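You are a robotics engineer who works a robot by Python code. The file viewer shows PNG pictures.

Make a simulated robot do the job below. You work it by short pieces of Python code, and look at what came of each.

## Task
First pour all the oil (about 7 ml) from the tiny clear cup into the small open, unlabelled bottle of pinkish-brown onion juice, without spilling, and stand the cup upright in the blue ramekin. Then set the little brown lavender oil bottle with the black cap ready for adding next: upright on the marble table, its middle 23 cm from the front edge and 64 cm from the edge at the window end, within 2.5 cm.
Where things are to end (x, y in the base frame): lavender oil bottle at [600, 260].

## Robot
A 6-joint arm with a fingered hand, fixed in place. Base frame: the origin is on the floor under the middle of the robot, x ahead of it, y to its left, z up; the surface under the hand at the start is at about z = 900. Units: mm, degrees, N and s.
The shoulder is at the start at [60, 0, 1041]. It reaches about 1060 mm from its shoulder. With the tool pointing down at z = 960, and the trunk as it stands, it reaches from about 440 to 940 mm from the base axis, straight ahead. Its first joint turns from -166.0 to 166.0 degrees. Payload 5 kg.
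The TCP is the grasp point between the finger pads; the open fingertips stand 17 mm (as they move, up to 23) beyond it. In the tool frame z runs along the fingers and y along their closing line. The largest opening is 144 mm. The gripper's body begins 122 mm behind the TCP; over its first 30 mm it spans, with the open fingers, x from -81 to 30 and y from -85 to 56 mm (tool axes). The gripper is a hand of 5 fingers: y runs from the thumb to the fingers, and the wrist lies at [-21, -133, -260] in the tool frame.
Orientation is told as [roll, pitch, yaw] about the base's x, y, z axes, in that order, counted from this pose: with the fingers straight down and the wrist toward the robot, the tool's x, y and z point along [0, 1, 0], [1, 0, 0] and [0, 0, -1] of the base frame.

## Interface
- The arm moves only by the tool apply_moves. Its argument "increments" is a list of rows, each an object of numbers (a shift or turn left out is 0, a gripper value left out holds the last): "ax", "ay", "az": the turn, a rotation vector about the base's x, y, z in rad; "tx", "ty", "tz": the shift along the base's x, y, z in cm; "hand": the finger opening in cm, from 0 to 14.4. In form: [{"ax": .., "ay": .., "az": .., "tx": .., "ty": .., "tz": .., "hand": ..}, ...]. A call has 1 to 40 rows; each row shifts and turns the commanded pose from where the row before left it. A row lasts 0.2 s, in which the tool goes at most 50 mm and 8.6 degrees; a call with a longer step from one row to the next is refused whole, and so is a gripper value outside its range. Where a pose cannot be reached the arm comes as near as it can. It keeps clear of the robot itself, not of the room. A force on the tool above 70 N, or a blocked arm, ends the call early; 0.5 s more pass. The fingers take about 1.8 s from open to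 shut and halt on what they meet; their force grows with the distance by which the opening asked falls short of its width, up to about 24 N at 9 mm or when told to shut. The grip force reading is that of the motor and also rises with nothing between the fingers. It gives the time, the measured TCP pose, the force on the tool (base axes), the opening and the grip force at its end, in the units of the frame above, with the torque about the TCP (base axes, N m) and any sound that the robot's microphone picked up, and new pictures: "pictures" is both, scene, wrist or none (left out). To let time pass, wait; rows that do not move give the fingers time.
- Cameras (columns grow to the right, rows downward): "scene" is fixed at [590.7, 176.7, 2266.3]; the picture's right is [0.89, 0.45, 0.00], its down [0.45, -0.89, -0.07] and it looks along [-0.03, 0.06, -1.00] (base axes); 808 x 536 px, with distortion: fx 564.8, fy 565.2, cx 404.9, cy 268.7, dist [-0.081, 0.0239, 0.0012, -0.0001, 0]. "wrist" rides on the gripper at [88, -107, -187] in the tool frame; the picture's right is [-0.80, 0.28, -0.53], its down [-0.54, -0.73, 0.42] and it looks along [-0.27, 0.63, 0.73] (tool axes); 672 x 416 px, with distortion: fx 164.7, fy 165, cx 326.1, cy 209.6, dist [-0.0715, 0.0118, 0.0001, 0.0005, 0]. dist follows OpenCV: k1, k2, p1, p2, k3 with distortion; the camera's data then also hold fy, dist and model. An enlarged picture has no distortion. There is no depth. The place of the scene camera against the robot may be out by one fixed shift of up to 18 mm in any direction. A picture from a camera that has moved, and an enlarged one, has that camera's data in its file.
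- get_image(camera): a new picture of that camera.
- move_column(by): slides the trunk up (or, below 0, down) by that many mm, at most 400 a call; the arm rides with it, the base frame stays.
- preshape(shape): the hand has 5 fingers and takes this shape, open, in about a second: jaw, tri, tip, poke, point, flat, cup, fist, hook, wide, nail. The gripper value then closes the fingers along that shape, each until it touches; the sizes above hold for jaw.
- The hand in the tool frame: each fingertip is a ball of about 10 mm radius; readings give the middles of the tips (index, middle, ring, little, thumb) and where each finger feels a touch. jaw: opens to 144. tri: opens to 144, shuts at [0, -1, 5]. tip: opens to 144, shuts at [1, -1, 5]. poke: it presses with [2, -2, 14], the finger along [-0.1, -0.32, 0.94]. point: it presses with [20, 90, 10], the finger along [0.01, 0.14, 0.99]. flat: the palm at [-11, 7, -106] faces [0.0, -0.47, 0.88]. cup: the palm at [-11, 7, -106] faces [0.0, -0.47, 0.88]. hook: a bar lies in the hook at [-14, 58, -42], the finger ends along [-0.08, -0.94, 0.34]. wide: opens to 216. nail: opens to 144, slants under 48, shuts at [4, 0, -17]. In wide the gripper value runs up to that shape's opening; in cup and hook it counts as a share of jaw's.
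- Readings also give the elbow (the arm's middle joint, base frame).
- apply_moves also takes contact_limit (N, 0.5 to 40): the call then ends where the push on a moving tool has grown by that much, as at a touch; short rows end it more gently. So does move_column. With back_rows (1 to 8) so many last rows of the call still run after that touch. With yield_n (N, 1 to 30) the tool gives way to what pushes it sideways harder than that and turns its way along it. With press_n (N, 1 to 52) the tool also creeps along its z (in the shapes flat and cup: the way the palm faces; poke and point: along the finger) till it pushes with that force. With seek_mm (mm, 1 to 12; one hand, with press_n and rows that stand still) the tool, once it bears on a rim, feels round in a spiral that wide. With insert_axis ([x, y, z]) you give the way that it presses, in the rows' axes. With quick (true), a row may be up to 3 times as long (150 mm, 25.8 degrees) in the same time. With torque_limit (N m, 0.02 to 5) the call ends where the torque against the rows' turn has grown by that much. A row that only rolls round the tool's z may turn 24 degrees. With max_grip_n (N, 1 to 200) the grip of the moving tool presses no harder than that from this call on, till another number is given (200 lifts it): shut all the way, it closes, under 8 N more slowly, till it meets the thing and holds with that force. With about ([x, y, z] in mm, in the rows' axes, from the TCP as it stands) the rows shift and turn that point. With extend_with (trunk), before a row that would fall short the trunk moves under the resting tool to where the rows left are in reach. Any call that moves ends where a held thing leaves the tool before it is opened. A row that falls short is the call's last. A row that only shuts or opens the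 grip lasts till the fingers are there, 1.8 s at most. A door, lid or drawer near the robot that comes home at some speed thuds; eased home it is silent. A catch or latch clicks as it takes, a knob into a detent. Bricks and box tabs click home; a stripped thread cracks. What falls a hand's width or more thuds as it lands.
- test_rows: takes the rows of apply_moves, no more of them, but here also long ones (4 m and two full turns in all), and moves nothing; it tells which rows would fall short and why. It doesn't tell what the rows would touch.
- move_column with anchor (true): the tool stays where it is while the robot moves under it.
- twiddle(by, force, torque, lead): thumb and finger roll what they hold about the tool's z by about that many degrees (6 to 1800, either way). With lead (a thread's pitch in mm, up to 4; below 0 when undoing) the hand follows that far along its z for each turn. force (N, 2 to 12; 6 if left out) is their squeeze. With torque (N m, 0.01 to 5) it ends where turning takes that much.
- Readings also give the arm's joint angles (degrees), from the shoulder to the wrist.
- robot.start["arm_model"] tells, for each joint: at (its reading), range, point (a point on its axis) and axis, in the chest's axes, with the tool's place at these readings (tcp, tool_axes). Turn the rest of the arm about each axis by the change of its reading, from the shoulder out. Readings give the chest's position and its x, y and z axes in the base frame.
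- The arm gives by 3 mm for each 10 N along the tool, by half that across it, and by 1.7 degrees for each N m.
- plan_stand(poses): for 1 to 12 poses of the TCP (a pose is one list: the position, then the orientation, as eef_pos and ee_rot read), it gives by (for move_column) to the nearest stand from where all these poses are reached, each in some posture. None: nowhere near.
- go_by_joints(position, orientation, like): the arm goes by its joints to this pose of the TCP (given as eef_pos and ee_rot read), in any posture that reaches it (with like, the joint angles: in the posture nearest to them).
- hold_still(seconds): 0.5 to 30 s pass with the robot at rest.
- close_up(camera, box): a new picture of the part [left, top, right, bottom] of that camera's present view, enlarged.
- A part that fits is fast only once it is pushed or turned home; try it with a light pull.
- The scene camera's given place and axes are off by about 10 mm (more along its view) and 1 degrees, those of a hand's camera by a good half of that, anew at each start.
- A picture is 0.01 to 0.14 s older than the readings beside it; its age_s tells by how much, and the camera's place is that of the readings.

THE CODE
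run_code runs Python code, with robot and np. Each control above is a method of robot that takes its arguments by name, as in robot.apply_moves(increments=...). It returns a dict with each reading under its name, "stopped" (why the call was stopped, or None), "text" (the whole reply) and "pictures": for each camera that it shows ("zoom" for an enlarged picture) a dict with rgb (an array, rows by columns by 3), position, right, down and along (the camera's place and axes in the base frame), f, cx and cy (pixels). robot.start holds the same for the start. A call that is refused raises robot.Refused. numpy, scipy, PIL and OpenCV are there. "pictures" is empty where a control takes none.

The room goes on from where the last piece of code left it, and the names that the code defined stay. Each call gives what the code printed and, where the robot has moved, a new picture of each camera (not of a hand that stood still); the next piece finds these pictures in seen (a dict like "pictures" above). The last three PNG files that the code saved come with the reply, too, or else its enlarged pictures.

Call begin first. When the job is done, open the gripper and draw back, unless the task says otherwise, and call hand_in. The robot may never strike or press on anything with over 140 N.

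Request:
begin()

```text
The code runs in /workdir/runs/start0.
clock: 0.0
eef_pos: [434.2, 321.2, 1300.2]
ee_rot: [0.1, 0.0, 0.2]
contact_force: [-0.8, 0.7, 0.6]
torque: [0.02, -0.06, -0.03]
grip_width: 143.7
grasp_force: 0.0
shape: jaw
fingertips: [[8.0, 81.6, 3.8], [-15.4, 81.4, 5.6], [-38.5, 82.2, 0.0], [-61.0, 80.2, -26.0], [0.4, -82.8, 3.2]]
joint angles: [-51.0, -5.7, 0.0, 77.6, -59.1, 100.6, 16.9]
elbow: [64.0, 2.0, 1394.1]
trunk travel left (down, up): [-450.0, 140.0]
chest position: [-0.0, 1.3, 1040.6]
chest axes: [[1.0, 0.0004, -0.0003], [-0.0004, 1.0, -0.0011], [0.0003, 0.0011, 1.0]]
at 0 s; pictures: scene, wrist
```

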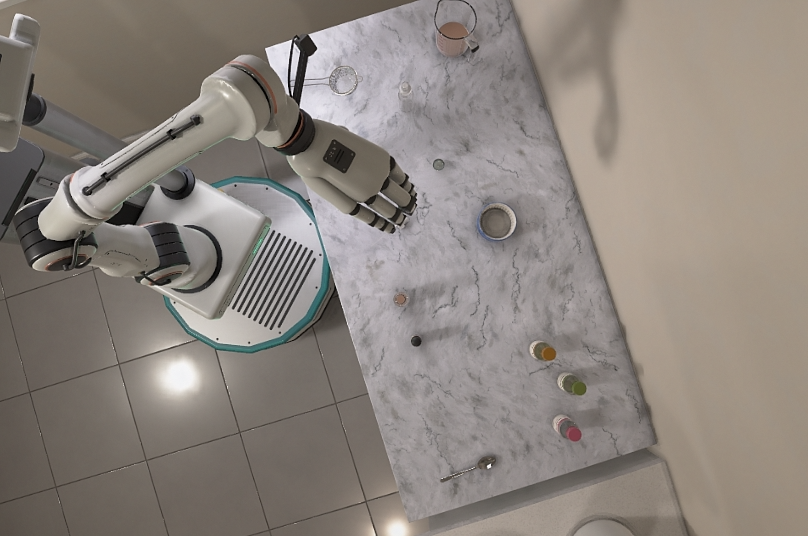

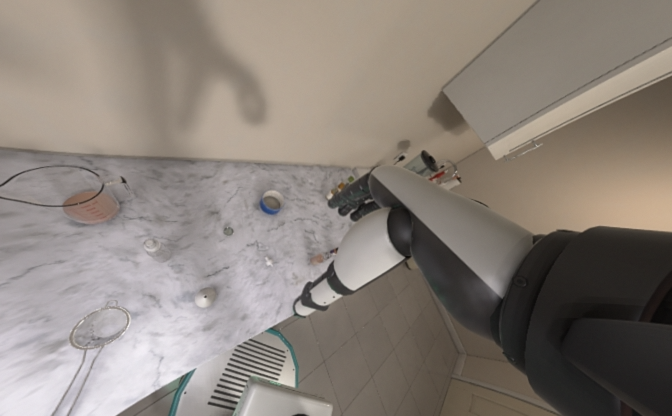

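```python
import json
print({k:v for k,v in robot.start.items() if k not in('pictures','text')})
for c,p in robot.start['pictures'].items():
    print(c,{k:v for k,v in p.items() if k!='rgb'})
from PIL import Image
def save(p,name):
    Image.fromarray(p['rgb'] if isinstance(p,dict) else p).save(name)
r=robot.close_up(camera='scene',box=[370,260,470,360]); save(r['pictures']['zoom'],'a.png')
print({k:v for k,v in r['pictures']['zoom'].items() if k!='rgb'}, r['pictures']['zoom']['rgb'].shape)
r=robot.close_up(camera='scene',box=[390,130,530,250]); save(r['pictures']['zoom'],'b.png')
r=robot.close_up(camera='wrist',box=[130,170,370,330]); save(r['pictures']['zoom'],'c.png')
```

```text
{'stopped': None, 'clock': 0.0, 'eef_pos': [434.2, 321.2, 1300.2], 'ee_rot': [0.1, 0.0, 0.2], 'contact_force': [-0.8, 0.7, 0.6], 'torque': [0.02, -0.06, -0.03], 'grip_width': 143.7, 'grasp_force': 0.0, 'shape': 'jaw', 'fingertips': [[8.0, 81.6, 3.8], [-15.4, 81.4, 5.6], [-38.5, 82.2, 0.0], [-61.0, 80.2, -26.0], [0.4, -82.8, 3.2]], 'joint angles': [-51.0, -5.7, 0.0, 77.6, -59.1, 100.6, 16.9], 'elbow': [64.0, 2.0, 1394.1], 'trunk travel left (down, up)': [-450.0, 140.0], 'chest position': [-0.0, 1.3, 1040.6], 'chest axes': [[1.0, 0.0004, -0.0003], [-0.0004, 1.0, -0.0011], [0.0003, 0.0011, 1.0]], 'arm_model': {'at': [-50.95, -5.65, 0.0, 77.56, -59.07, 100.56, 16.92], 'range': [[-164.0, 164.0], [-84.0, 118.0], [0.0, 0.0], [2.0, 147.0], [-164.0, 164.0], [-164.0, 164.0], [-172.0, 172.0]], 'point': [[59.7, -1.0, -171.4], [59.7, -1.1, 0.3], [53.1, -9.4, 105.9], [62.2, 1.6, 356.1], [133.1, 89.0, 434.2], [300.1, 294.9, 521.1], [342.3, 295.0, 465.2]], 'axis': [[0.0003, 0.0011, -1.0], [-0.7766, 0.6299, 0.0005], [0.0, 0.0, 0.0], [-0.7766, 0.6299, 0.0005], [0.5987, 0.7379, 0.3115], [0.0993, 0.8294, -0.5498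], [0.6019, 0.0016, -0.7986]], 'slides': [False, False, False, False, False, False, False], 'tcp': [433.5, 316.7, 260.9], 'tool_axes': [[-0.0005, 1.0, 0.0016], [1.0, 0.0005, 0.0], [0.0, 0.0016, -1.0]]}}
scene {'position': array([ 590.7,  176.7, 2266.3]), 'right': array([0.8918, 0.4525, 0.    ]), 'down': array([ 0.4515, -0.8896, -0.0689]), 'along': array([-0.0312,  0.0615, -0.9976]), 'f': 564.8, 'cx': 404.9, 'cy': 268.7, 'fy': 565.2, 'dist': array([-0.081 ,  0.0239,  0.0012, -0.0001,  0.    ]), 'model': 'radial', 'age_s': 0.094}
wrist {'position': array([ 326.8,  406.8, 1488.6]), 'right': array([ 0.2847, -0.7964,  0.5335]), 'down': array([-0.726 , -0.5426, -0.4225]), 'along': array([ 0.6259, -0.267 , -0.7327]), 'f': 164.7, 'cx': 326.1, 'cy': 209.6, 'fy': 165.0, 'dist': array([-0.0715,  0.0118,  0.0001,  0.0005,  0.    ]), 'model': 'radial', 'age_s': 0.044}
{'position': array([ 590.7,  176.7, 2266.3]), 'right': array([0.8918, 0.4525, 0.    ]), 'down': array([ 0.4515, -0.8896, -0.0689]), 'along': array([-0.0312,  0.0615, -0.9976]), 'f': 3038.0, 'cx': 322.3, 'cy': 46.6, 'age_s': 0.094} (539, 808, 3)
at 0 s; pictures: a.png, b.png, c.png
```

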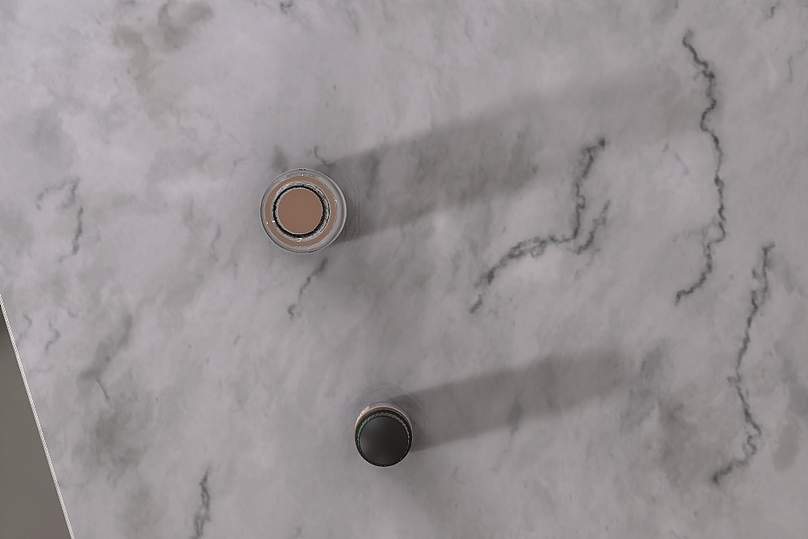

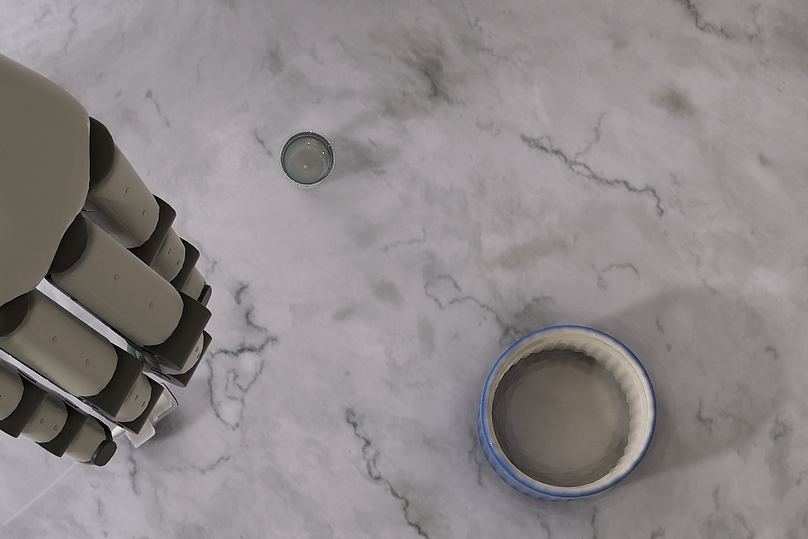

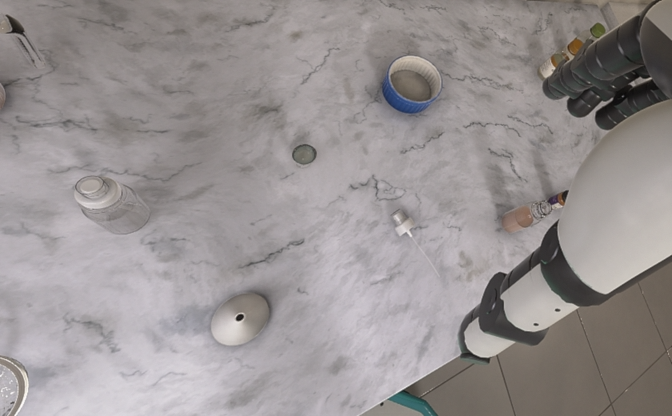

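```python
import cv2
from scipy.spatial.transform import Rotation as Rot
def ray(p,u,v):
    if 'dist' in p and p['dist'] is not None:
        K=np.array([[p['f'],0,p['cx']],[0,p.get('fy',p['f']),p['cy']],[0,0,1]])
        x,y=cv2.undistortPointsIter(np.array([[[u,v]]],float),K,np.array(p['dist'],float),None,None,(3,100,1e-9))[0,0]
    else:
        x=(u-p['cx'])/p['f'];y=(v-p['cy'])/p['f']
    d=np.array(p['along'])+x*np.array(p['right'])+y*np.array(p['down'])
    return np.array(p['position'],float),d/np.linalg.norm(d)
def onz(p,u,v,z):
    o,d=ray(p,u,v); return o+d*(z-o[2])/d[2]
def proj(p,X):
    X=np.atleast_2d(X)-p['position']
    c=np.stack([X@p['right'],X@p['down'],X@p['along']],1)
    x=c[:,0]/c[:,2];y=c[:,1]/c[:,2]
    if 'dist' in p and p['dist'] is not None:
        k1,k2,p1,p2,k3=p['dist'];r2=x*x+y*y
        g=1+k1*r2+k2*r2**2+k3*r2**3
        x,y=x*g+2*p1*x*y+p2*(r2+2*x*x),y*g+p1*(r2+2*y*y)+2*p2*x*y
    return np.stack([p['cx']+p['f']*x,p['cy']+p.get('fy',p['f'])*y],1)
def tri(rays):
    A=np.zeros((3,3));b=np.zeros(3)
    for o,d in rays:
        M=np.eye(3)-np.outer(d,d);A+=M;b+=M@o
    X=np.linalg.solve(A,b)
    return X,[np.linalg.norm(np.cross(X-o,d)) for o,d in rays]
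S0=robot.start['pictures']['scene'];W0=robot.start['pictures']['wrist']
for n,(u,v) in dict(onion=(401,298),lav=(416,341),cup=(438,164),ram=(496,222),c1=(265,49),c2=(411,521),c3=(657,444),c4=(512,0),edge=(335,290)).items():
    print(n,onz(S0,u,v,900).round(),onz(S0,u,v,960).round())
print(tri([ray(S0,438.5,164),ray(W0,228.5,231)]))
print(tri([ray(S0,497,221),ray(W0,271.5,199)]))
r=robot.close_up(camera='wrist',box=[290,235,350,275]); save(r['pictures']['zoom'],'a.png')
r=robot.close_up(camera='wrist',box=[200,210,260,250]); save(r['pictures']['zoom'],'b.png')
r=robot.close_up(camera='scene',box=[420,150,460,180]); save(r['pictures']['zoom'],'c.png')
```

```text
onion [572. 193. 900.] [572. 193. 960.]
lav [651. 118. 900.] [648. 120. 960.]
cup [504. 528. 900.] [508. 513. 960.]
ram [695. 464. 900.] [690. 451. 960.]
c1 [-22. 599. 900.] [  5. 580. 960.]
c2 [ 834. -270.  900.] [ 823. -250.  960.]
c3 [1286.  158.  900.] [1256.  159.  960.]
c4 [ 480. 1001.  900.] [485. 965. 960.]
edge [420. 138. 900.] [428. 140. 960.]
(array([502.89843238, 494.42110862, 960.26283164]), [np.float64(19.3852615127524), np.float64(19.385261512752226)])
(array([687.86610849, 442.35972128, 946.23596403]), [np.float64(15.271642841054312), np.float64(15.271642841054419)])
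at 0 s; pictures: a.png, b.png, c.png
```

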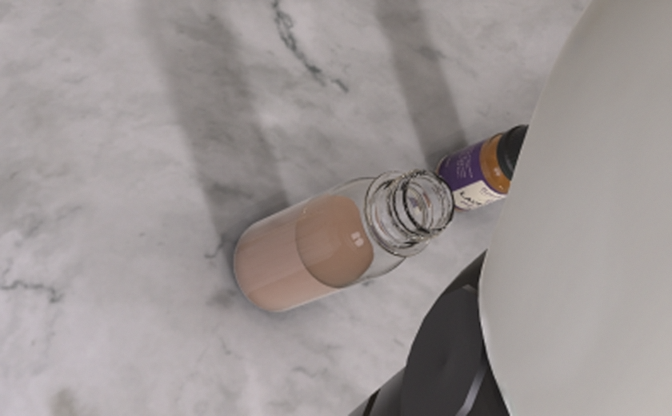

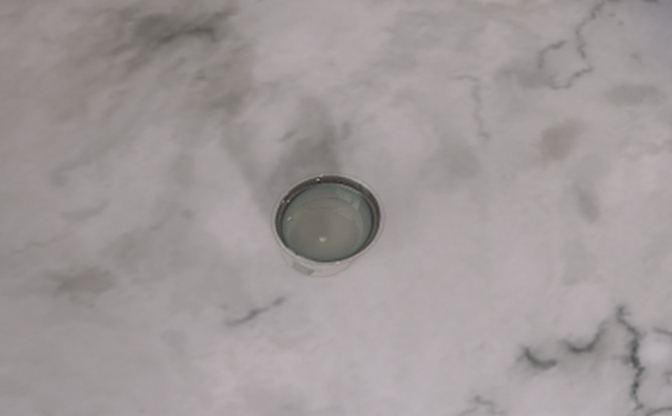

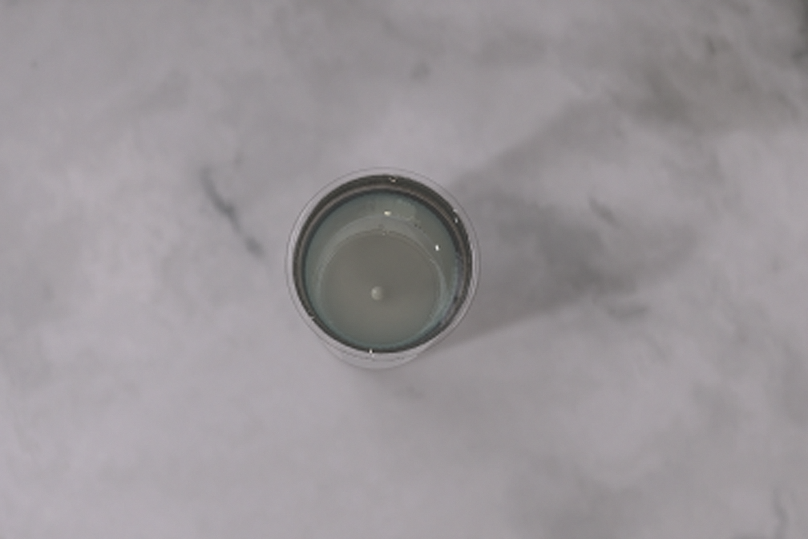

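```python
R0=np.array([[0,1,0],[1,0,0],[0,0,-1.]]).T
def Rof(rpy): return Rot.from_euler('xyz',rpy,degrees=True).as_matrix()@R0
def rpyof(R): return Rot.from_matrix(R@R0.T).as_euler('xyz',degrees=True)
last=robot.start
CP=np.array(last['eef_pos'],float);CR=Rof(last['ee_rot'])
def show(r,extra=()):
    print({k:r.get(k) for k in ('stopped','clock','eef_pos','ee_rot','contact_force','grip_width','grasp_force','joint angles','elbow')+tuple(extra)})
def rows_to(P0,Ra,P1,Rb,step=30,astep=6,n=None,smooth=False):
    d=np.array(P1,float)-P0; rv=Rot.from_matrix(Rb@Ra.T).as_rotvec()
    if n is None:
        n=max(1,int(np.ceil(max(np.linalg.norm(d)/step,np.degrees(np.linalg.norm(rv))/astep)*(1.57 if smooth else 1))))
    s=np.linspace(0,1,n+1)
    if smooth: s=(1-np.cos(np.pi*s))/2
    return [dict(tx=float(d[0]*k/10),ty=float(d[1]*k/10),tz=float(d[2]*k/10),ax=float(rv[0]*k),ay=float(rv[1]*k),az=float(rv[2]*k)) for k in np.diff(s)]
def sync(r):
    global CP,CR
    CP=np.array(r['eef_pos'],float);CR=Rof(r['ee_rot'])
def go(P=None,R=None,step=30,astep=6,n=None,smooth=False,hand=None,quiet=False,**kw):
    global CP,CR,last
    P=CP.copy() if P is None else np.array(P,float)
    R=CR if R is None else (Rof(R) if np.ndim(R)==1 else R)
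    rows=rows_to(CP,CR,P,R,step,astep,n,smooth)
    if hand is not None: rows[0]['hand']=hand/10
    for i in range(0,len(rows),40):
        last=robot.apply_moves(increments=rows[i:i+40],**kw)
        if last['stopped']:
            sync(last);print('STOPPED',last['text']);return last
    CP,CR=P,R
    if not quiet: show(last)
    e=np.linalg.norm(np.array(last['eef_pos'])-P)
    if e>4: print('off by',e,last['text'])
    return last
def test(P,R,P0=None,Ra=None):
    R=Rof(R) if np.ndim(R)==1 else R
    return robot.test_rows(increments=rows_to(CP if P0 is None else P0,CR if Ra is None else Ra,P,R,n=8))['text']
r=robot.preshape(shape='tip');print(r['text'])
r=robot.apply_moves(increments=[{'hand':2.6}]);print(r['text'])
r=robot.close_up(camera='wrist',box=[250,140,450,330]); save(r['pictures']['zoom'],'a.png')
```

```text
clock: 0.9
eef_pos: [434.2, 321.2, 1300.7]
ee_rot: [0.0, 0.0, 0.1]
contact_force: [0.1, 0.7, 0.5]
torque: [-0.02, 0.0, -0.01]
grip_width: 140.1
grasp_force: 0.1
shape: tip
fingertips: [[0.2, 76.3, 5.5], [-13.1, -4.9, -59.7], [-36.0, -10.1, -76.3], [-51.8, -13.1, -79.6], [0.4, -82.8, 3.2]]
joint angles: [-51.0, -5.5, 0.0, 77.4, -59.3, 100.8, 16.8]
elbow: [64.2, 5.4, 1396.7]
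trunk travel left (down, up): [-450.0, 140.0]
chest position: [-0.1, 1.3, 1040.6]
chest axes: [[1.0, 0.0, -0.0002], [0.0, 1.0, -0.0011], [0.0002, 0.0011, 1.0]]
clock: 3.9
eef_pos: [433.5, 318.6, 1301.5]
ee_rot: [0.0, 0.0, 0.2]
contact_force: [0.2, 0.0, 0.1]
mean force: [-0.09, 0.04, -0.12]
torque: [0.02, 0.01, -0.05]
grip_width: 23.8
grasp_force: 0.1
shape: tip
fingertips: [[0.0, 22.5, 5.4], [-11.3, -5.3, -67.0], [-34.5, -10.9, -79.5], [-51.5, -12.4, -87.9], [-0.6, -24.8, 4.7]]
joint angles: [-50.9, -5.8, 0.0, 77.6, -59.1, 100.7, 16.8]
elbow: [60.5, -0.1, 1397.8]
joints allow a turn about the tool's z of: [50.0, -130.0]
trunk travel left (down, up): [-450.0, 140.0]
chest position: [-0.1, 1.2, 1040.6]
chest axes: [[1.0, 0.0, -0.0002], [0.0, 1.0, -0.001], [0.0002, 0.001, 1.0]]
at 4 s; pictures: scene, wrist, a.png
```

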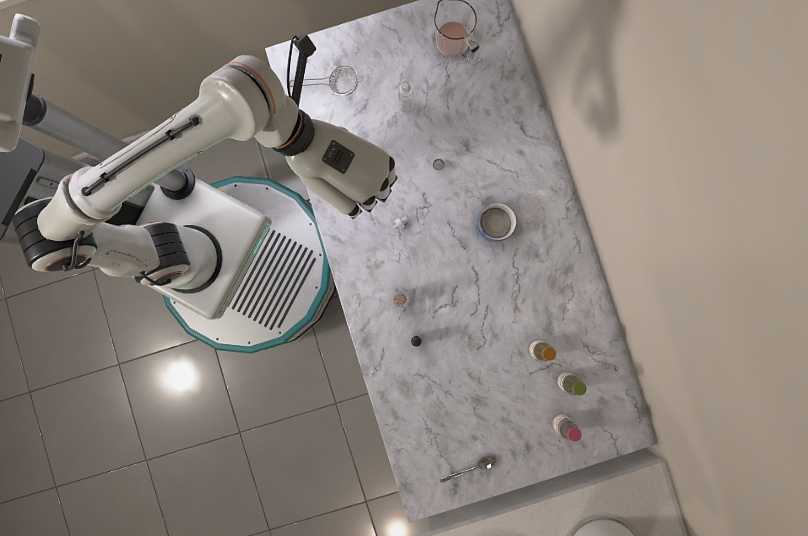

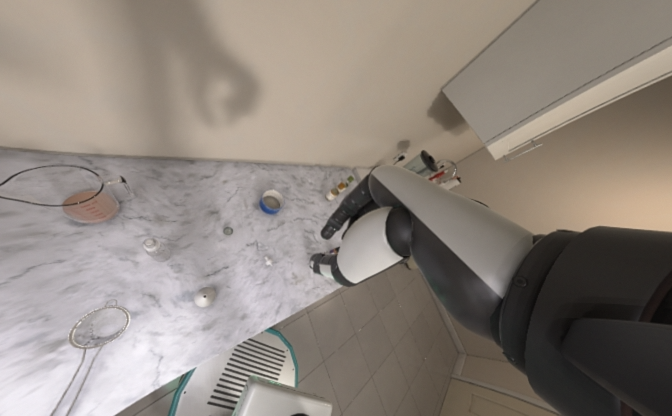

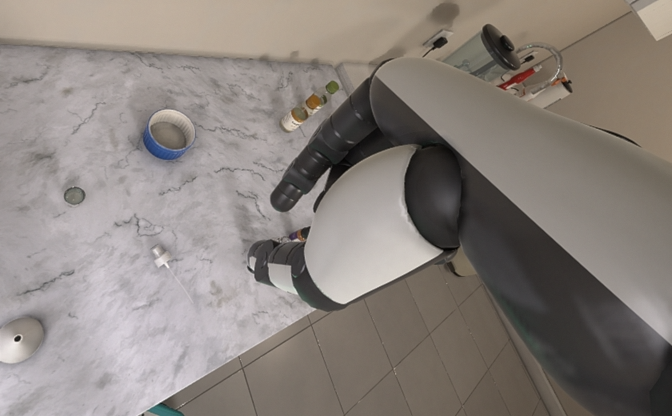

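```python
sync(last if False else r if 'eef_pos' in r else robot.hold_still(seconds=0.5))
print(CP,rpyof(CR))
for P,R in [((520,400,1120),(0,0,0)),((560,200,1150),(0,0,0)),((560,200,1150),(-70,0,0)),((560,200,1150),(30,0,0)),((580,150,1015),(-80,0,0)),((580,150,1015),(80,0,0)),((512,483,918),(30,0,0)),((512,483,918),(0,0,0)),((700,410,920),(0,0,0)),((700,410,920),(30,0,0))]:
    print(P,R,test(P,R))
```

```text
[ 433.6  318.7 1301.3] [0.  0.  0.2]
(520, 400, 1120) (0, 0, 0) every row is in reach
fingertips at the last pose, as now bent (base frame): [[542.0, 400.0, 1114.0], [515.0, 388.0, 1187.0], [510.0, 365.0, 1199.0], [508.0, 349.0, 1208.0], [495.0, 400.0, 1115.0]]
(560, 200, 1150) (0, 0, 0) every row is in reach
fingertips at the last pose, as now bent (base frame): [[582.0, 200.0, 1144.0], [555.0, 188.0, 1217.0], [550.0, 165.0, 1229.0], [548.0, 149.0, 1238.0], [535.0, 200.0, 1145.0]]
(560, 200, 1150) (-70, 0, 0) every row is in reach
fingertips at the last pose, as now bent (base frame): [[582.0, 194.0, 1148.0], [555.0, 259.0, 1184.0], [550.0, 262.0, 1210.0], [548.0, 265.0, 1228.0], [535.0, 195.0, 1148.0]]
(560, 200, 1150) (30, 0, 0) every row is in reach
fingertips at the last pose, as now bent (base frame): [[582.0, 203.0, 1145.0], [555.0, 156.0, 1202.0], [550.0, 130.0, 1201.0], [548.0, 112.0, 1201.0], [535.0, 202.0, 1146.0]]
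(580, 150, 1015) (-80, 0, 0) every row is in reach
fingertips at the last pose, as now bent (base frame): [[602.0, 143.0, 1014.0], [575.0, 213.0, 1038.0], [570.0, 221.0, 1063.0], [568.0, 227.0, 1080.0], [555.0, 144.0, 1014.0]]
(580, 150, 1015) (80, 0, 0) every row is in reach
fingertips at the last pose, as now bent (base frame): [[602.0, 155.0, 1014.0], [575.0, 81.0, 1015.0], [570.0, 65.0, 994.0], [568.0, 54.0, 980.0], [555.0, 154.0, 1014.0]]
(512, 483, 918) (30, 0, 0) every row is in reach
fingertips at the last pose, as now bent (base frame): [[534.0, 485.0, 913.0], [507.0, 438.0, 970.0], [502.0, 412.0, 969.0], [500.0, 394.0, 969.0], [487.0, 485.0, 914.0]]
(512, 483, 918) (0, 0, 0) every row is in reach
fingertips at the last pose, as now bent (base frame): [[534.0, 482.0, 912.0], [507.0, 470.0, 985.0], [502.0, 447.0, 997.0], [500.0, 431.0, 1006.0], [487.0, 482.0, 913.0]]
(700, 410, 920) (0, 0, 0) every row is in reach
fingertips at the last pose, as now bent (base frame): [[722.0, 409.0, 914.0], [695.0, 397.0, 987.0], [690.0, 374.0, 999.0], [688.0, 358.0, 1008.0], [675.0, 409.0, 915.0]]
(700, 410, 920) (30, 0, 0) every row is in reach
fingertips at the last pose, as now bent (base frame): [[722.0, 412.0, 914.0], [695.0, 365.0, 972.0], [690.0, 340.0, 971.0], [688.0, 321.0, 970.0], [675.0, 412.0, 915.0]]
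at 4 s; pictures: scene, wrist
```

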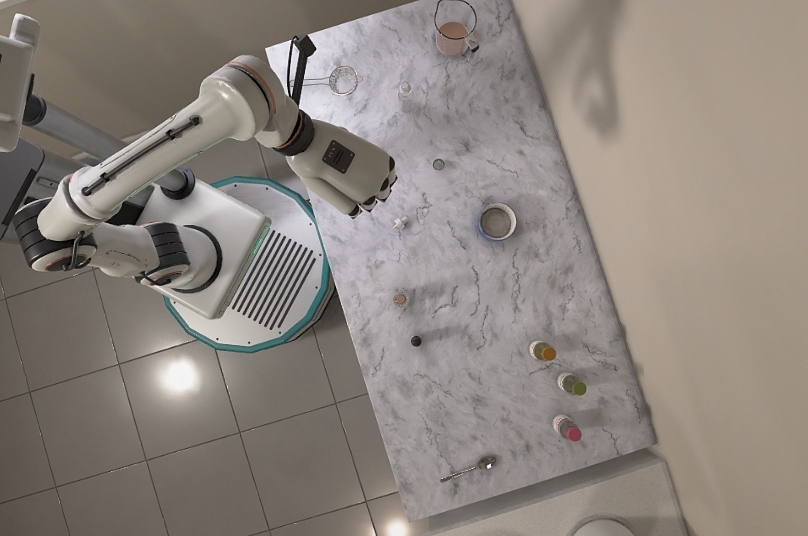

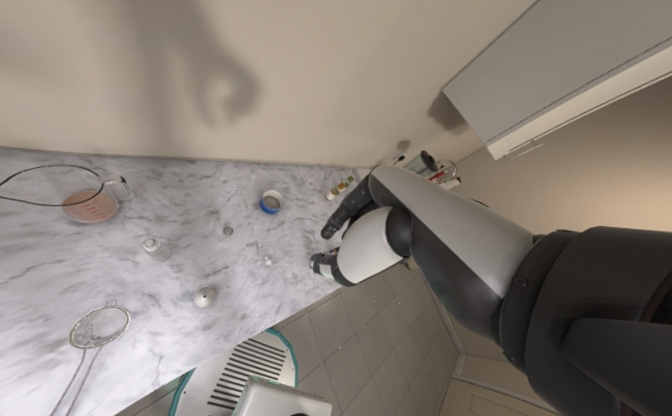

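```python
VIEWS=[]
def zoom(cam,box):
    return robot.close_up(camera=cam,box=[int(round(b)) for b in box])['pictures']['zoom']
def grab(tag=''):
    r=robot.hold_still(seconds=0.5)
    w=robot.get_image(camera='wrist')['pictures']['wrist']
    v=dict(tag=tag,P=np.array(r['eef_pos']),R=Rof(r['ee_rot']),w=w,z=[],q=r['joint angles'])
    for box in ([150,110,330,222],[150,215,330,327]):
        v['z'].append(zoom('wrist',box))
    VIEWS.append(v);return v
v=grab('start')
go((560,400,1150),(0,0,0));v=grab('a')
print({k:x for k,x in v['z'][0].items() if k!='rgb'});print({k:x for k,x in v['w'].items() if k!='rgb'})
save(v['z'][0],'a.png');save(v['z'][1],'b.png')
```

```text
{'stopped': None, 'clock': 7.0, 'eef_pos': [561.3, 397.0, 1150.0], 'ee_rot': [0.0, 0.2, -0.1], 'contact_force': [-0.3, -0.4, 0.0], 'grip_width': 23.8, 'grasp_force': 0.0, 'joint angles': [-45.7, 12.4, 0.0, 78.4, -49.8, 76.1, 31.0], 'elbow': [139.2, 83.3, 1378.5]}
{'position': array([ 453.7,  484.5, 1337. ]), 'right': array([ 0.2862, -0.7946,  0.5354]), 'down': array([-0.7258, -0.5446, -0.4202]), 'along': array([ 0.6255, -0.2683, -0.7327]), 'f': 556.9, 'cx': 657.9, 'cy': 370.6, 'age_s': 0.044}
{'position': array([ 453.7,  484.5, 1337. ]), 'right': array([ 0.2862, -0.7946,  0.5354]), 'down': array([-0.7258, -0.5446, -0.4202]), 'along': array([ 0.6255, -0.2683, -0.7327]), 'f': 164.7, 'cx': 326.1, 'cy': 209.6, 'fy': 165.0, 'dist': array([-0.0715,  0.0118,  0.0001,  0.0005,  0.    ]), 'model': 'radial', 'age_s': 0.044}
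at 8 s; pictures: scene, wrist, a.png, b.png
```

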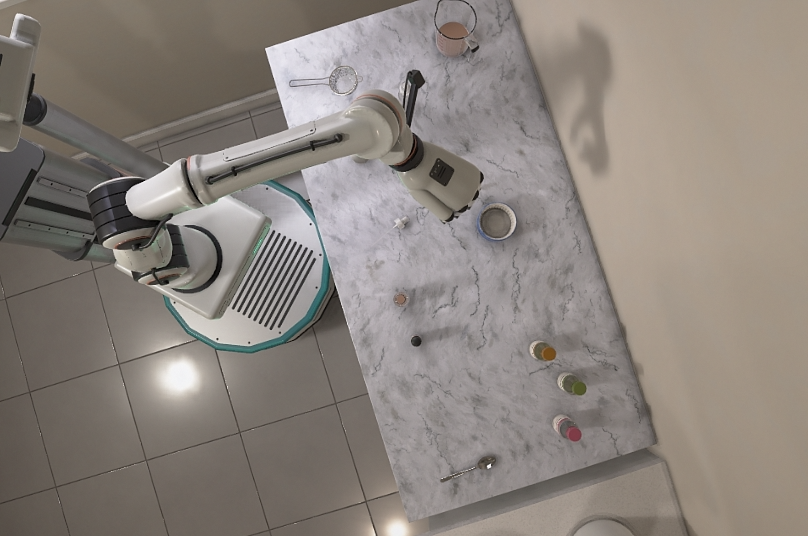

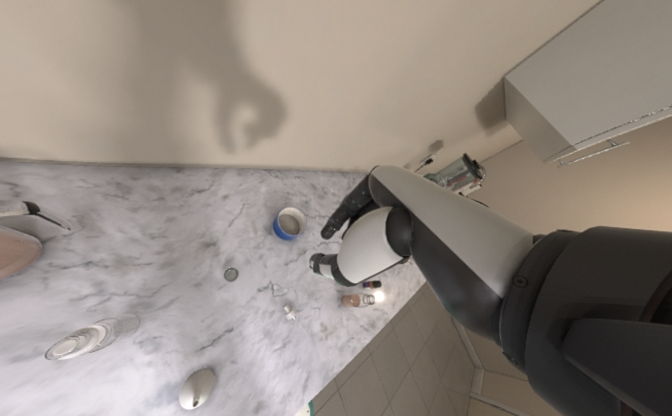

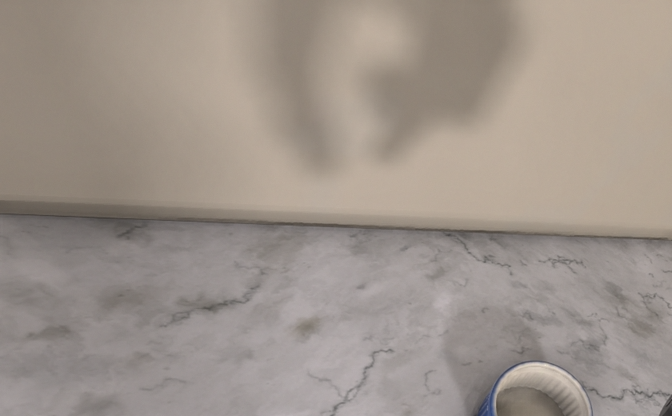

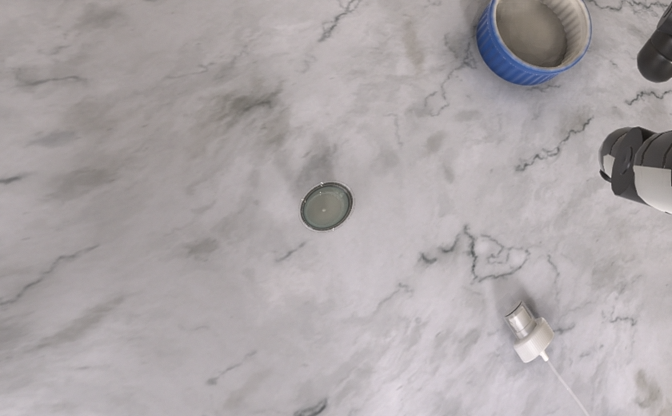

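```python
def grab(tag='',boxes=([150,170,330,282],[170,240,350,352])):
    r=robot.hold_still(seconds=0.5)
    w=robot.get_image(camera='wrist')['pictures']['wrist']
    v=dict(tag=tag,P=np.array(r['eef_pos']),R=Rof(r['ee_rot']),w=w,z=[],q=r['joint angles'])
    for box in boxes:
        v['z'].append(zoom('wrist',box))
    VIEWS.append(v);return v
go((620,380,1100),(0,0,35));v=grab('b')
go((640,250,1110),(0,0,0));v=grab('c')
go((620,200,1120),(0,0,-35));v=grab('d')
save(v['z'][1],'a.png')
go((620,150,1130),(25,0,0));v=grab('e')
save(v['z'][1],'b.png')
go((650,30,1130),(0,0,0));v=grab('f')
save(v['z'][1],'c.png')
SZ=[zoom('scene',b) for b in ([330,30,530,163],[330,130,560,283],[350,240,580,393])]
```

```text
{'stopped': None, 'clock': 9.8, 'eef_pos': [618.7, 378.2, 1099.8], 'ee_rot': [-0.1, 0.0, 34.7], 'contact_force': [-0.1, 0.1, 0.5], 'grip_width': 23.8, 'grasp_force': 0.1, 'joint angles': [-31.6, 15.0, 0.0, 82.0, -11.5, 53.6, -18.5], 'elbow': [167.1, 67.0, 1372.7]}
{'stopped': None, 'clock': 12.0, 'eef_pos': [640.5, 249.7, 1110.6], 'ee_rot': [0.3, -0.3, -0.2], 'contact_force': [-0.1, -0.6, 0.2], 'grip_width': 23.8, 'grasp_force': 0.0, 'joint angles': [-27.0, 7.8, 0.0, 89.8, -36.5, 58.5, 20.6], 'elbow': [135.8, 39.4, 1385.9]}
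{'stopped': None, 'clock': 14.0, 'eef_pos': [620.0, 199.6, 1119.2], 'ee_rot': [0.5, 0.0, -35.1], 'contact_force': [0.9, -0.9, -0.1], 'grip_width': 23.8, 'grasp_force': 0.0, 'joint angles': [-30.4, 8.9, 0.0, 86.8, -59.3, 83.4, 49.7], 'elbow': [139.5, 47.0, 1384.8]}
{'stopped': None, 'clock': 16.6, 'eef_pos': [620.1, 149.3, 1131.0], 'ee_rot': [24.7, 0.2, -0.2], 'contact_force': [-0.2, 0.7, 0.7], 'grip_width': 23.8, 'grasp_force': 0.1, 'joint angles': [-2.8, -3.7, 0.0, 104.4, 13.9, 49.1, -15.5], 'elbow': [76.6, -0.1, 1397.4]}
{'stopped': None, 'clock': 19.1, 'eef_pos': [650.3, 31.6, 1129.6], 'ee_rot': [0.2, 0.0, 0.0], 'contact_force': [0.3, 0.6, -0.3], 'grip_width': 23.8, 'grasp_force': 0.2, 'joint angles': [-1.0, 0.7, 0.0, 95.3, -15.0, 54.8, -13.3], 'elbow': [103.8, -0.6, 1391.8]}
at 20 s; pictures: scene, wrist, a.png, b.png, c.png
```

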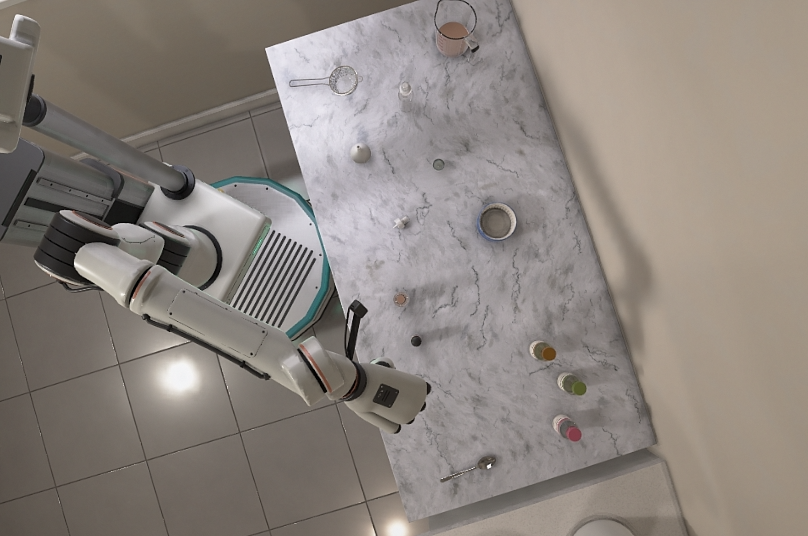

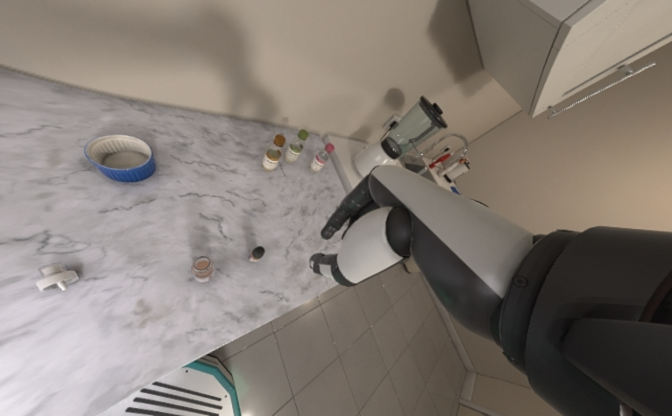

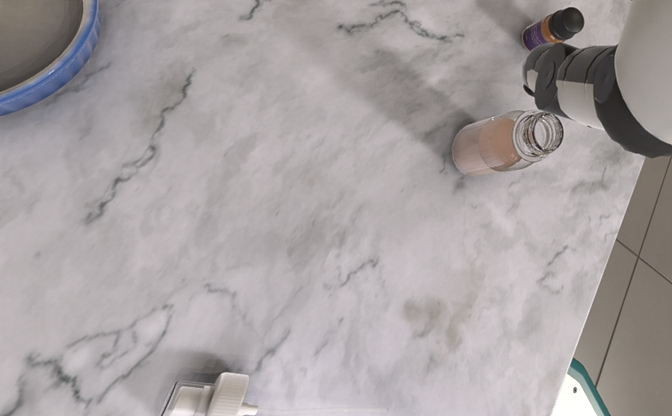

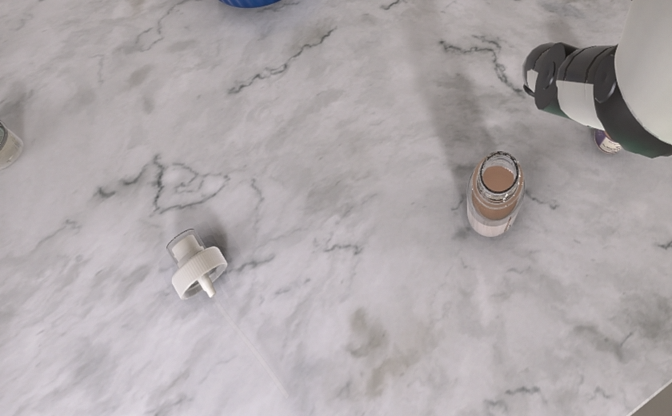

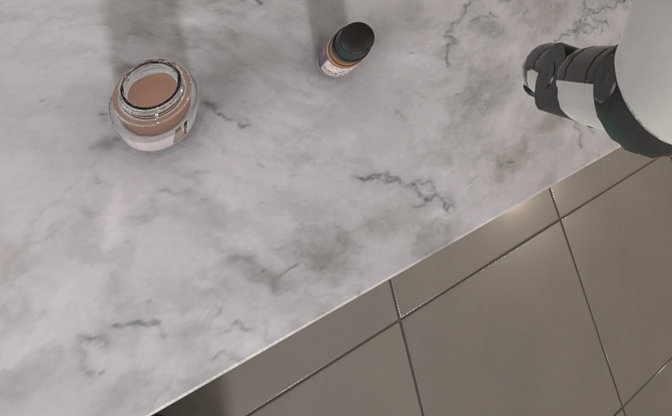

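```python
X0,Y1,RES=300,750,0.7
NX,NY=int(650/RES),int(850/RES)
gx,gy=np.meshgrid(X0+np.arange(NX)*RES,Y1-np.arange(NY)*RES)
def ortho(p,z=900):
    X=np.stack([gx.ravel(),gy.ravel(),np.full(gx.size,z)],1)
    uv=proj(p,X).astype(np.float32).reshape(NY,NX,2)
    dep=((X-p['position'])@p['along']).reshape(NY,NX)
    h,w=p['rgb'].shape[:2]
    m=(uv[...,0]>2)&(uv[...,0]<w-3)&(uv[...,1]>2)&(uv[...,1]<h-3)&(dep>10)
    im=cv2.remap(p['rgb'],uv[...,0],uv[...,1],cv2.INTER_LINEAR);im[~m]=0
    return im,m,uv
sift=cv2.SIFT_create(nfeatures=4000,contrastThreshold=0.015)
def feats(p):
    im,m,uv=ortho(p)
    g=cv2.cvtColor(im,cv2.COLOR_RGB2GRAY).astype(np.float32)
    mf=m.astype(np.float32)
    bg=cv2.GaussianBlur(g,(0,0),20)/(cv2.GaussianBlur(mf,(0,0),20)+1e-3)
    gn=np.clip(128+400*(cv2.GaussianBlur(g,(0,0),1.0)/(bg+1)-1),0,255).astype(np.uint8);gn[~m]=128
    mm=cv2.erode(m.astype(np.uint8),np.ones((17,17),np.uint8))
    k,d=sift.detectAndCompute(gn,mm)
    pts=np.array([x.pt for x in k])
    W=np.stack([X0+pts[:,0]*RES,Y1-pts[:,1]*RES,np.full(len(pts),900.)],1)
    return dict(p=p,W=W,uv=proj(p,W),d=d,gn=gn)
FS=[dict(feats(p),view=-1) for p in SZ]
FW=[dict(feats(p),view=i) for i,v in enumerate(VIEWS) for p in v['z']]
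bf=cv2.BFMatcher()
def match(a,b):
    ms=bf.knnMatch(a['d'],b['d'],k=2)
    g=[(m.queryIdx,m.trainIdx) for m,n in ms if m.distance<0.8*n.distance]
    g=np.array([(i,j) for i,j in g if np.linalg.norm(a['W'][i]-b['W'][j])<80])
    if len(g)<10: return None
    H,inl=cv2.findHomography(a['W'][g[:,0],:2],b['W'][g[:,1],:2],cv2.RANSAC,1.2)
    if H is None or inl.sum()<12: return None
    return g[inl.ravel()>0]
PAIRS=[]
AL=FS+FW
for i,a in enumerate(AL):
    for j,b in enumerate(AL):
        if j<=i or a['view']==b['view']: continue
        g=match(a,b)
        if g is not None:
            PAIRS.append((a,b,g));print(a['view'],b['view'],len(g),np.median(b['W'][g[:,1]]-a['W'][g[:,0]],0).round(1)[:2],end=' | ')
```

```text
-1 0 205 [ -4.4 -49.3] | -1 0 237 [  2.  -44.5] | -1 1 79 [ -5.7 -51. ] | -1 1 186 [ -1.5 -46.2] | -1 2 187 [ -2.1 -47.8] | -1 5 51 [ -2.1 -45.9] | -1 0 484 [-10.1 -42.8] | -1 0 734 [ -0.1 -35.8] | -1 1 292 [-11.9 -43.8] | -1 1 614 [ -1.8 -38.2] | -1 2 514 [ -5.4 -43.9] | -1 2 425 [ -1.3 -36.4] | -1 3 506 [ -5.1 -37.3] | -1 3 322 [  1.6 -34.8] | -1 4 271 [ -6.8 -36.2] | -1 4 323 [  2.2 -35.1] | -1 5 668 [ -4.5 -40.4] | -1 5 488 [  1.7 -35.8] | -1 6 96 [ -3.3 -36.9] | -1 0 340 [-14.7 -32.7] | -1 0 291 [ -5.  -31.1] | -1 1 165 [-16.3 -35. ] | -1 1 106 [ -0.9 -32.3] | -1 2 23 [ -6.9 -35.4] | -1 2 294 [ -4.9 -31.1] | -1 3 642 [ -9.2 -33. ] | -1 3 310 [ -0.4 -30.2] | -1 4 865 [ -5.9 -30.8] | -1 4 310 [  0.8 -31.7] | -1 5 623 [ -8.4 -33.1] | -1 5 342 [  1.5 -31. ] | -1 6 719 [ -4.3 -32. ] | -1 6 157 [  2.6 -30.3] | 0 1 617 [ 1.2 -0.5] | 0 1 252 [ 1.5 -0.5] | 0 2 494 [ 0.8 -1.6] | 0 2 34 [ 1.  -0.8] | 0 3 553 [ 3.8 -0.9] | 0 4 303 [ 5.9 -1.6] | 0 5 793 [ 4.1 -1.2] | 0 5 35 [ 4.  -0.5] | 0 6 130 [ 5.5 -4.7] | 0 1 449 [ 1.6 -0.2] | 0 2 170 [ 1.2 -0.9] | 0 2 468 [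 1.2 -0.7] | 0 3 241 [ 4.  -0.5] | 0 3 400 [ 4.  -0.4] | 0 4 170 [ 5.5 -1.3] | 0 4 420 [ 5.3 -1.2] | 0 5 270 [ 4.3 -0.9] | 0 5 522 [ 4.1 -0.8] | 0 6 177 [ 5.5 -4.2] | 0 6 72 [ 5.  -3.6] | 1 2 266 [-1.  -1.3] | 1 3 242 [ 2.7 -1. ] | 1 4 117 [ 5.1 -1.8] | 1 5 478 [ 3.1 -0.9] | 1 2 390 [-0.4 -0.7] | 1 2 362 [-0.3 -0.5] | 1 3 208 [ 2.6 -0.5] | 1 3 261 [ 2.5 -0.3] | 1 4 52 [ 4.1 -1.4] | 1 4 217 [ 3.7 -1.2] | 1 5 273 [ 2.5 -0.2] | 1 5 393 [ 2.5 -0.4] | 1 6 27 [ 4.3 -4.4] | 2 3 281 [3.2 0.2] | 2 3 70 [2.9 0.1] | 2 4 38 [ 4.5 -0.7] | 2 4 69 [ 4.2 -0.7] | 2 5 465 [3.2 0.7] | 2 5 131 [3.  0.2] | 2 6 13 [ 4.5 -3.6] | 2 3 277 [2.9 0.2] | 2 3 405 [2.8 0.2] | 2 4 225 [ 4.3 -0.6] | 2 4 363 [ 4.1 -0.6] | 2 5 288 [ 3.2 -0.3] | 2 5 464 [ 2.9 -0.1] | 2 6 213 [ 4.3 -3.5] | 2 6 20 [ 4.1 -3.2] | 3 4 568 [ 1.9 -0.9] | 3 4 182 [ 1.3 -0.9] | 3 5 866 [ 0.5 -0.5] | 3 5 238 [ 0.2 -0.3] | 3 6 297 [ 1.6 -3.9] | 3 4 159 [ 1.5 -0.9] | 3 4 433 [ 1.3 -0.8] | 3 5 222 [ 0.3 -0.4] | 3 5 509 [ 0.2 -0.5] | 3 6 159 [ 1.5 -3.8] | 3 6 117 [ 1.2 -3.8] | 4 5 524 [-1.3  0.2] | 4 5 131 [-0.9  0.1] | 4 6 745 [-0.1 -3.3] | 4 6 20 [ 0.  -2.9] | 4 5 184 [-1.   0.4] | 4 5 439 [-1.   0.3] | 4 6 156 [ 0.  -2.8] | 4 6 125 [-0.3 -3. ] | 5 6 322 [ 1.  -3.2] | 5 6 161 [ 0.9 -2.9] | 5 6 174 [ 0.7 -2.5] |
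at 20 s; pictures: none, as the robot has not moved
```

```python
from scipy.optimize import least_squares
rng=np.random.default_rng(0)
def camrays(p,uv):
    d=np.array(p['along'])[None]+((uv[:,0]-p['cx'])/p['f'])[:,None]*p['right']+((uv[:,1]-p['cy'])/p['f'])[:,None]*p['down']
    return d
DAT=[]
for a,b,g in PAIRS:
    g=g[rng.permutation(len(g))[:40]]
    DAT.append((a,camrays(a['p'],a['uv'][g[:,0]]),b,camrays(b['p'],b['uv'][g[:,1]])))
NV=len(VIEWS)
def corr(x,f):
    p=f['p'];i=f['view']
    if i<0: return p['position']+x[0:3],Rot.from_rotvec(np.radians(x[3:6])).as_matrix()
    R=VIEWS[i]['R'];e=x[13+6*i:19+6*i]
    Q=Rot.from_rotvec(np.radians(e[3:])).as_matrix()
    P=VIEWS[i]['P']
    return P+e[:3]+Q@(p['position']-P+R@x[6:9]),Q@Rot.from_rotvec(R@np.radians(x[9:12])).as_matrix()
def res(x):
    out=[];C={}
    for a,da,b,db in DAT:
        W=[]
        for f,d in((a,da),(b,db)):
            if id(f) not in C: C[id(f)]=corr(x,f)
            o,Q=C[id(f)];dd=d@Q.T
            W.append(o+dd*((900+x[12]-o[2])/dd[:,2])[:,None])
        out.append((W[0]-W[1])[:,:2].ravel()/1.0)
    pr=[x[0:3]/20,x[3:6]/1.0,x[6:9]/5,x[9:12]/0.6,[x[12]/10],(x[13:].reshape(-1,6)/np.array([.4,.4,.4,.1,.1,.1])).ravel()]
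    return np.concatenate(out+pr)
sol=least_squares(res,np.zeros(13+6*NV),loss='soft_l1')
XC=sol.x
print(XC[:13].round(2));print(XC[13:].reshape(-1,6).round(2));print(np.sqrt(np.mean(sol.fun**2)))
cov=np.linalg.inv(sol.jac.T@sol.jac);print(np.sqrt(np.diag(cov))[:13].round(2))
```

```text
[ 15.22  -0.26 -34.98  -1.35   0.58   0.76  -0.7   -3.82  -3.43  -0.44
  -0.15  -0.38  -0.85]
[[ 0.06 -0.82 -0.17 -0.01  0.03 -0.05]
 [ 0.04  0.47 -0.23  0.02 -0.01 -0.02]
 [ 0.46  0.12 -0.19  0.04 -0.06  0.02]
 [-0.23 -0.34  0.2  -0.   -0.01  0.  ]
 [ 0.16 -0.01  0.02  0.    0.04 -0.01]
 [-0.73 -0.08  0.27 -0.03  0.01  0.08]
 [-0.01  0.4   0.12  0.04 -0.02  0.01]]
0.2534036410374536
[2.24 2.1  2.42 0.09 0.1  0.09 0.69 0.59 1.34 0.05 0.05 0.09 1.15]
at 20 s; pictures: none, as the robot has not moved
```

```python
TZ=900+XC[12]
cam_t=np.array([88,-107,-187.])
def fixs(p):
    Q=Rot.from_rotvec(np.radians(XC[3:6])).as_matrix();q=dict(p)
    q['position']=p['position']+XC[0:3]
    for k in('right','down','along'): q[k]=Q@p[k]
    return q
A_t=np.stack([VIEWS[0]['R'].T@VIEWS[0]['w'][k] for k in('right','down','along')],1)
A_t=np.mean([np.stack([v['R'].T@v['w'][k] for k in('right','down','along')],1) for v in VIEWS],0)
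cam_t=np.mean([v['R'].T@(v['w']['position']-v['P']) for v in VIEWS],0);print(cam_t)
def toolpose(p):
    A=np.stack([p[k] for k in('right','down','along')],1)
    R=Rot.from_matrix(A@np.linalg.inv(A_t)).as_matrix()
    return p['position']-R@cam_t,R
def fixw(p):
    P,R=toolpose(p);q=dict(p)
    Q=Rot.from_rotvec(R@np.radians(XC[9:12])).as_matrix()
    q['position']=p['position']+R@XC[6:9]
    for k in('right','down','along'): q[k]=Q@p[k]
    q['P'],q['R']=P,R
    return q
def getimg(cam):
    p=robot.get_image(camera=cam)['pictures'][cam]
    return fixs(p) if cam=='scene' else fixw(p)
def look(cam,X,half=40,name=None):
    p=getimg(cam);uv=proj(p,X)[0]
    dep=(np.array(X)-p['position'])@p['along'];h=max(half*p['f']/dep,6)
    H,W=p['rgb'].shape[:2];w=h*W/H
    box=[max(0,uv[0]-w),max(0,uv[1]-h),min(W,uv[0]+w),min(H,uv[1]+h)]
    z=zoom(cam,box);z=fixs(z) if cam=='scene' else fixw(z)
    if name: save(z,name)
    return z
S=fixs(S0)
for n,(u,v,z) in dict(onion=(401,298,990),lav=(416,341,960),cup=(438,164,920),ram=(496,222,940),c1=(265,49,TZ),c2=(411,521,TZ),c3=(657,444,TZ),funnel=(360,153,920),pump=(400,222,910),clear=(405,95,960),jug=(455,38,950)).items():
    print(n,onz(S,u,v,z).round(1))
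zs_on=look('scene',onz(S,401,298,990),35,'a.png')
zs_cup=look('scene',onz(S,438,164,920),35,'b.png')
zs_ram=look('scene',onz(S,496,222,940),60,'c.png')
zs_lav=look('scene',onz(S,416,341,960),35)
```

```text
[  86.63492439 -107.28947288 -187.38158726]
onion [576. 162. 990.]
lav [649.8  92.1 960. ]
cup [505.3 480.2 920. ]
ram [687.4 417.2 940. ]
c1 [ -8.3 547.4 899.2]
c2 [ 836.8 -290.1  899.2]
c3 [1267.8  136.1  899.2]
funnel [329.5 419.  920. ]
pump [489.  318.2 910. ]
clear [366.1 580.2 960. ]
jug [404.2 760.7 950. ]
at 20 s; pictures: a.png, b.png, c.png
```

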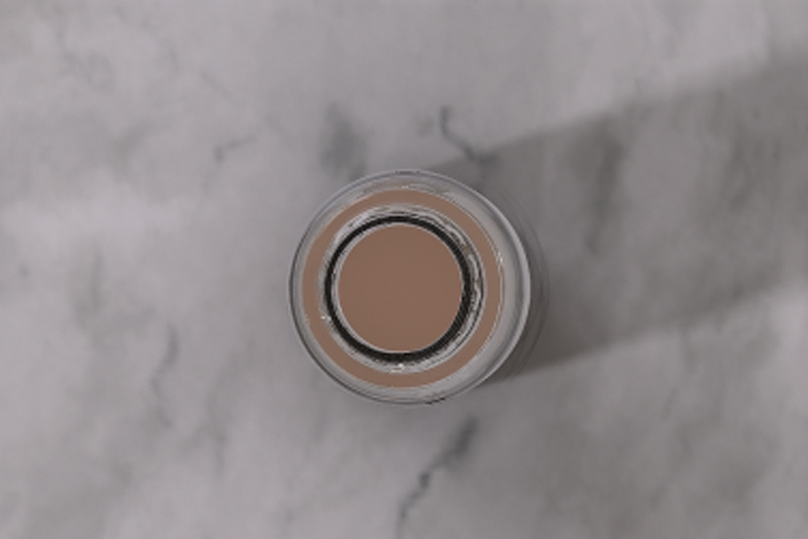

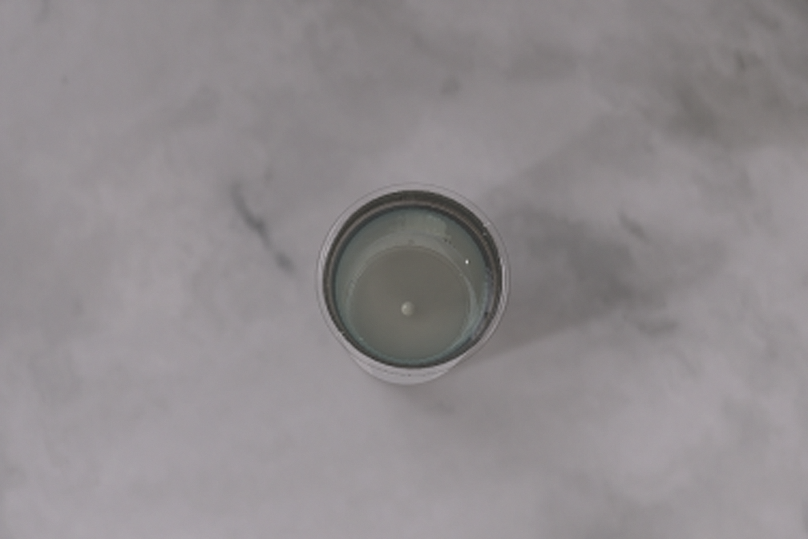

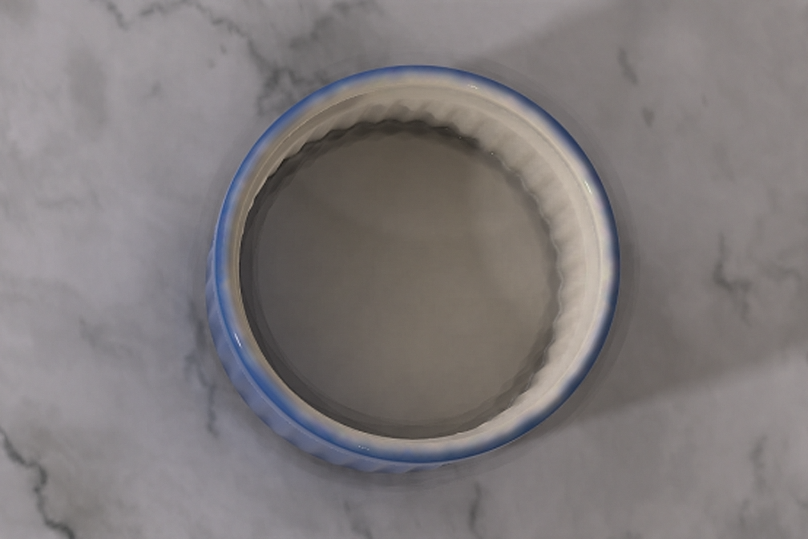

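```python
go((600,160,1150),(0,0,0))
go((590,150,1100),(-75,0,0))
r=robot.hold_still(seconds=0.5);show(r,('fingertips',))
zw1=look('wrist',(576,162,960),70,'a.png')
zh=look('scene',(560,230,1100),150,'b.png')
```

```text
{'stopped': None, 'clock': 21.1, 'eef_pos': [599.2, 159.1, 1151.7], 'ee_rot': [0.0, -0.1, -0.1], 'contact_force': [0.0, 0.2, -0.4], 'grip_width': 23.8, 'grasp_force': 0.1, 'joint angles': [-18.8, -3.9, 0.0, 97.5, -30.6, 60.5, 8.0], 'elbow': [73.6, 5.1, 1395.1]}
{'stopped': None, 'clock': 24.9, 'eef_pos': [589.6, 148.3, 1099.2], 'ee_rot': [-75.2, -0.1, 0.0], 'contact_force': [-0.4, -0.8, 0.7], 'grip_width': 23.8, 'grasp_force': 0.1, 'joint angles': [-44.8, 23.7, 0.0, 94.6, -111.9, 110.0, 2.9], 'elbow': [187.1, 125.4, 1349.3]}
{'stopped': None, 'clock': 25.4, 'eef_pos': [590.7, 149.4, 1101.1], 'ee_rot': [-75.1, -0.2, 0.0], 'contact_force': [0.0, 0.4, 0.1], 'grip_width': 23.8, 'grasp_force': 0.0, 'joint angles': [-44.9, 23.8, 0.0, 94.5, -111.9, 110.0, 2.8], 'elbow': [187.2, 123.8, 1349.8], 'fingertips': [[0.0, 22.5, 5.4], [-11.3, -5.3, -67.0], [-34.5, -10.9, -79.5], [-51.5, -12.4, -87.9], [-0.6, -24.8, 4.7]]}
at 25 s; pictures: scene, wrist, a.png, b.png
```

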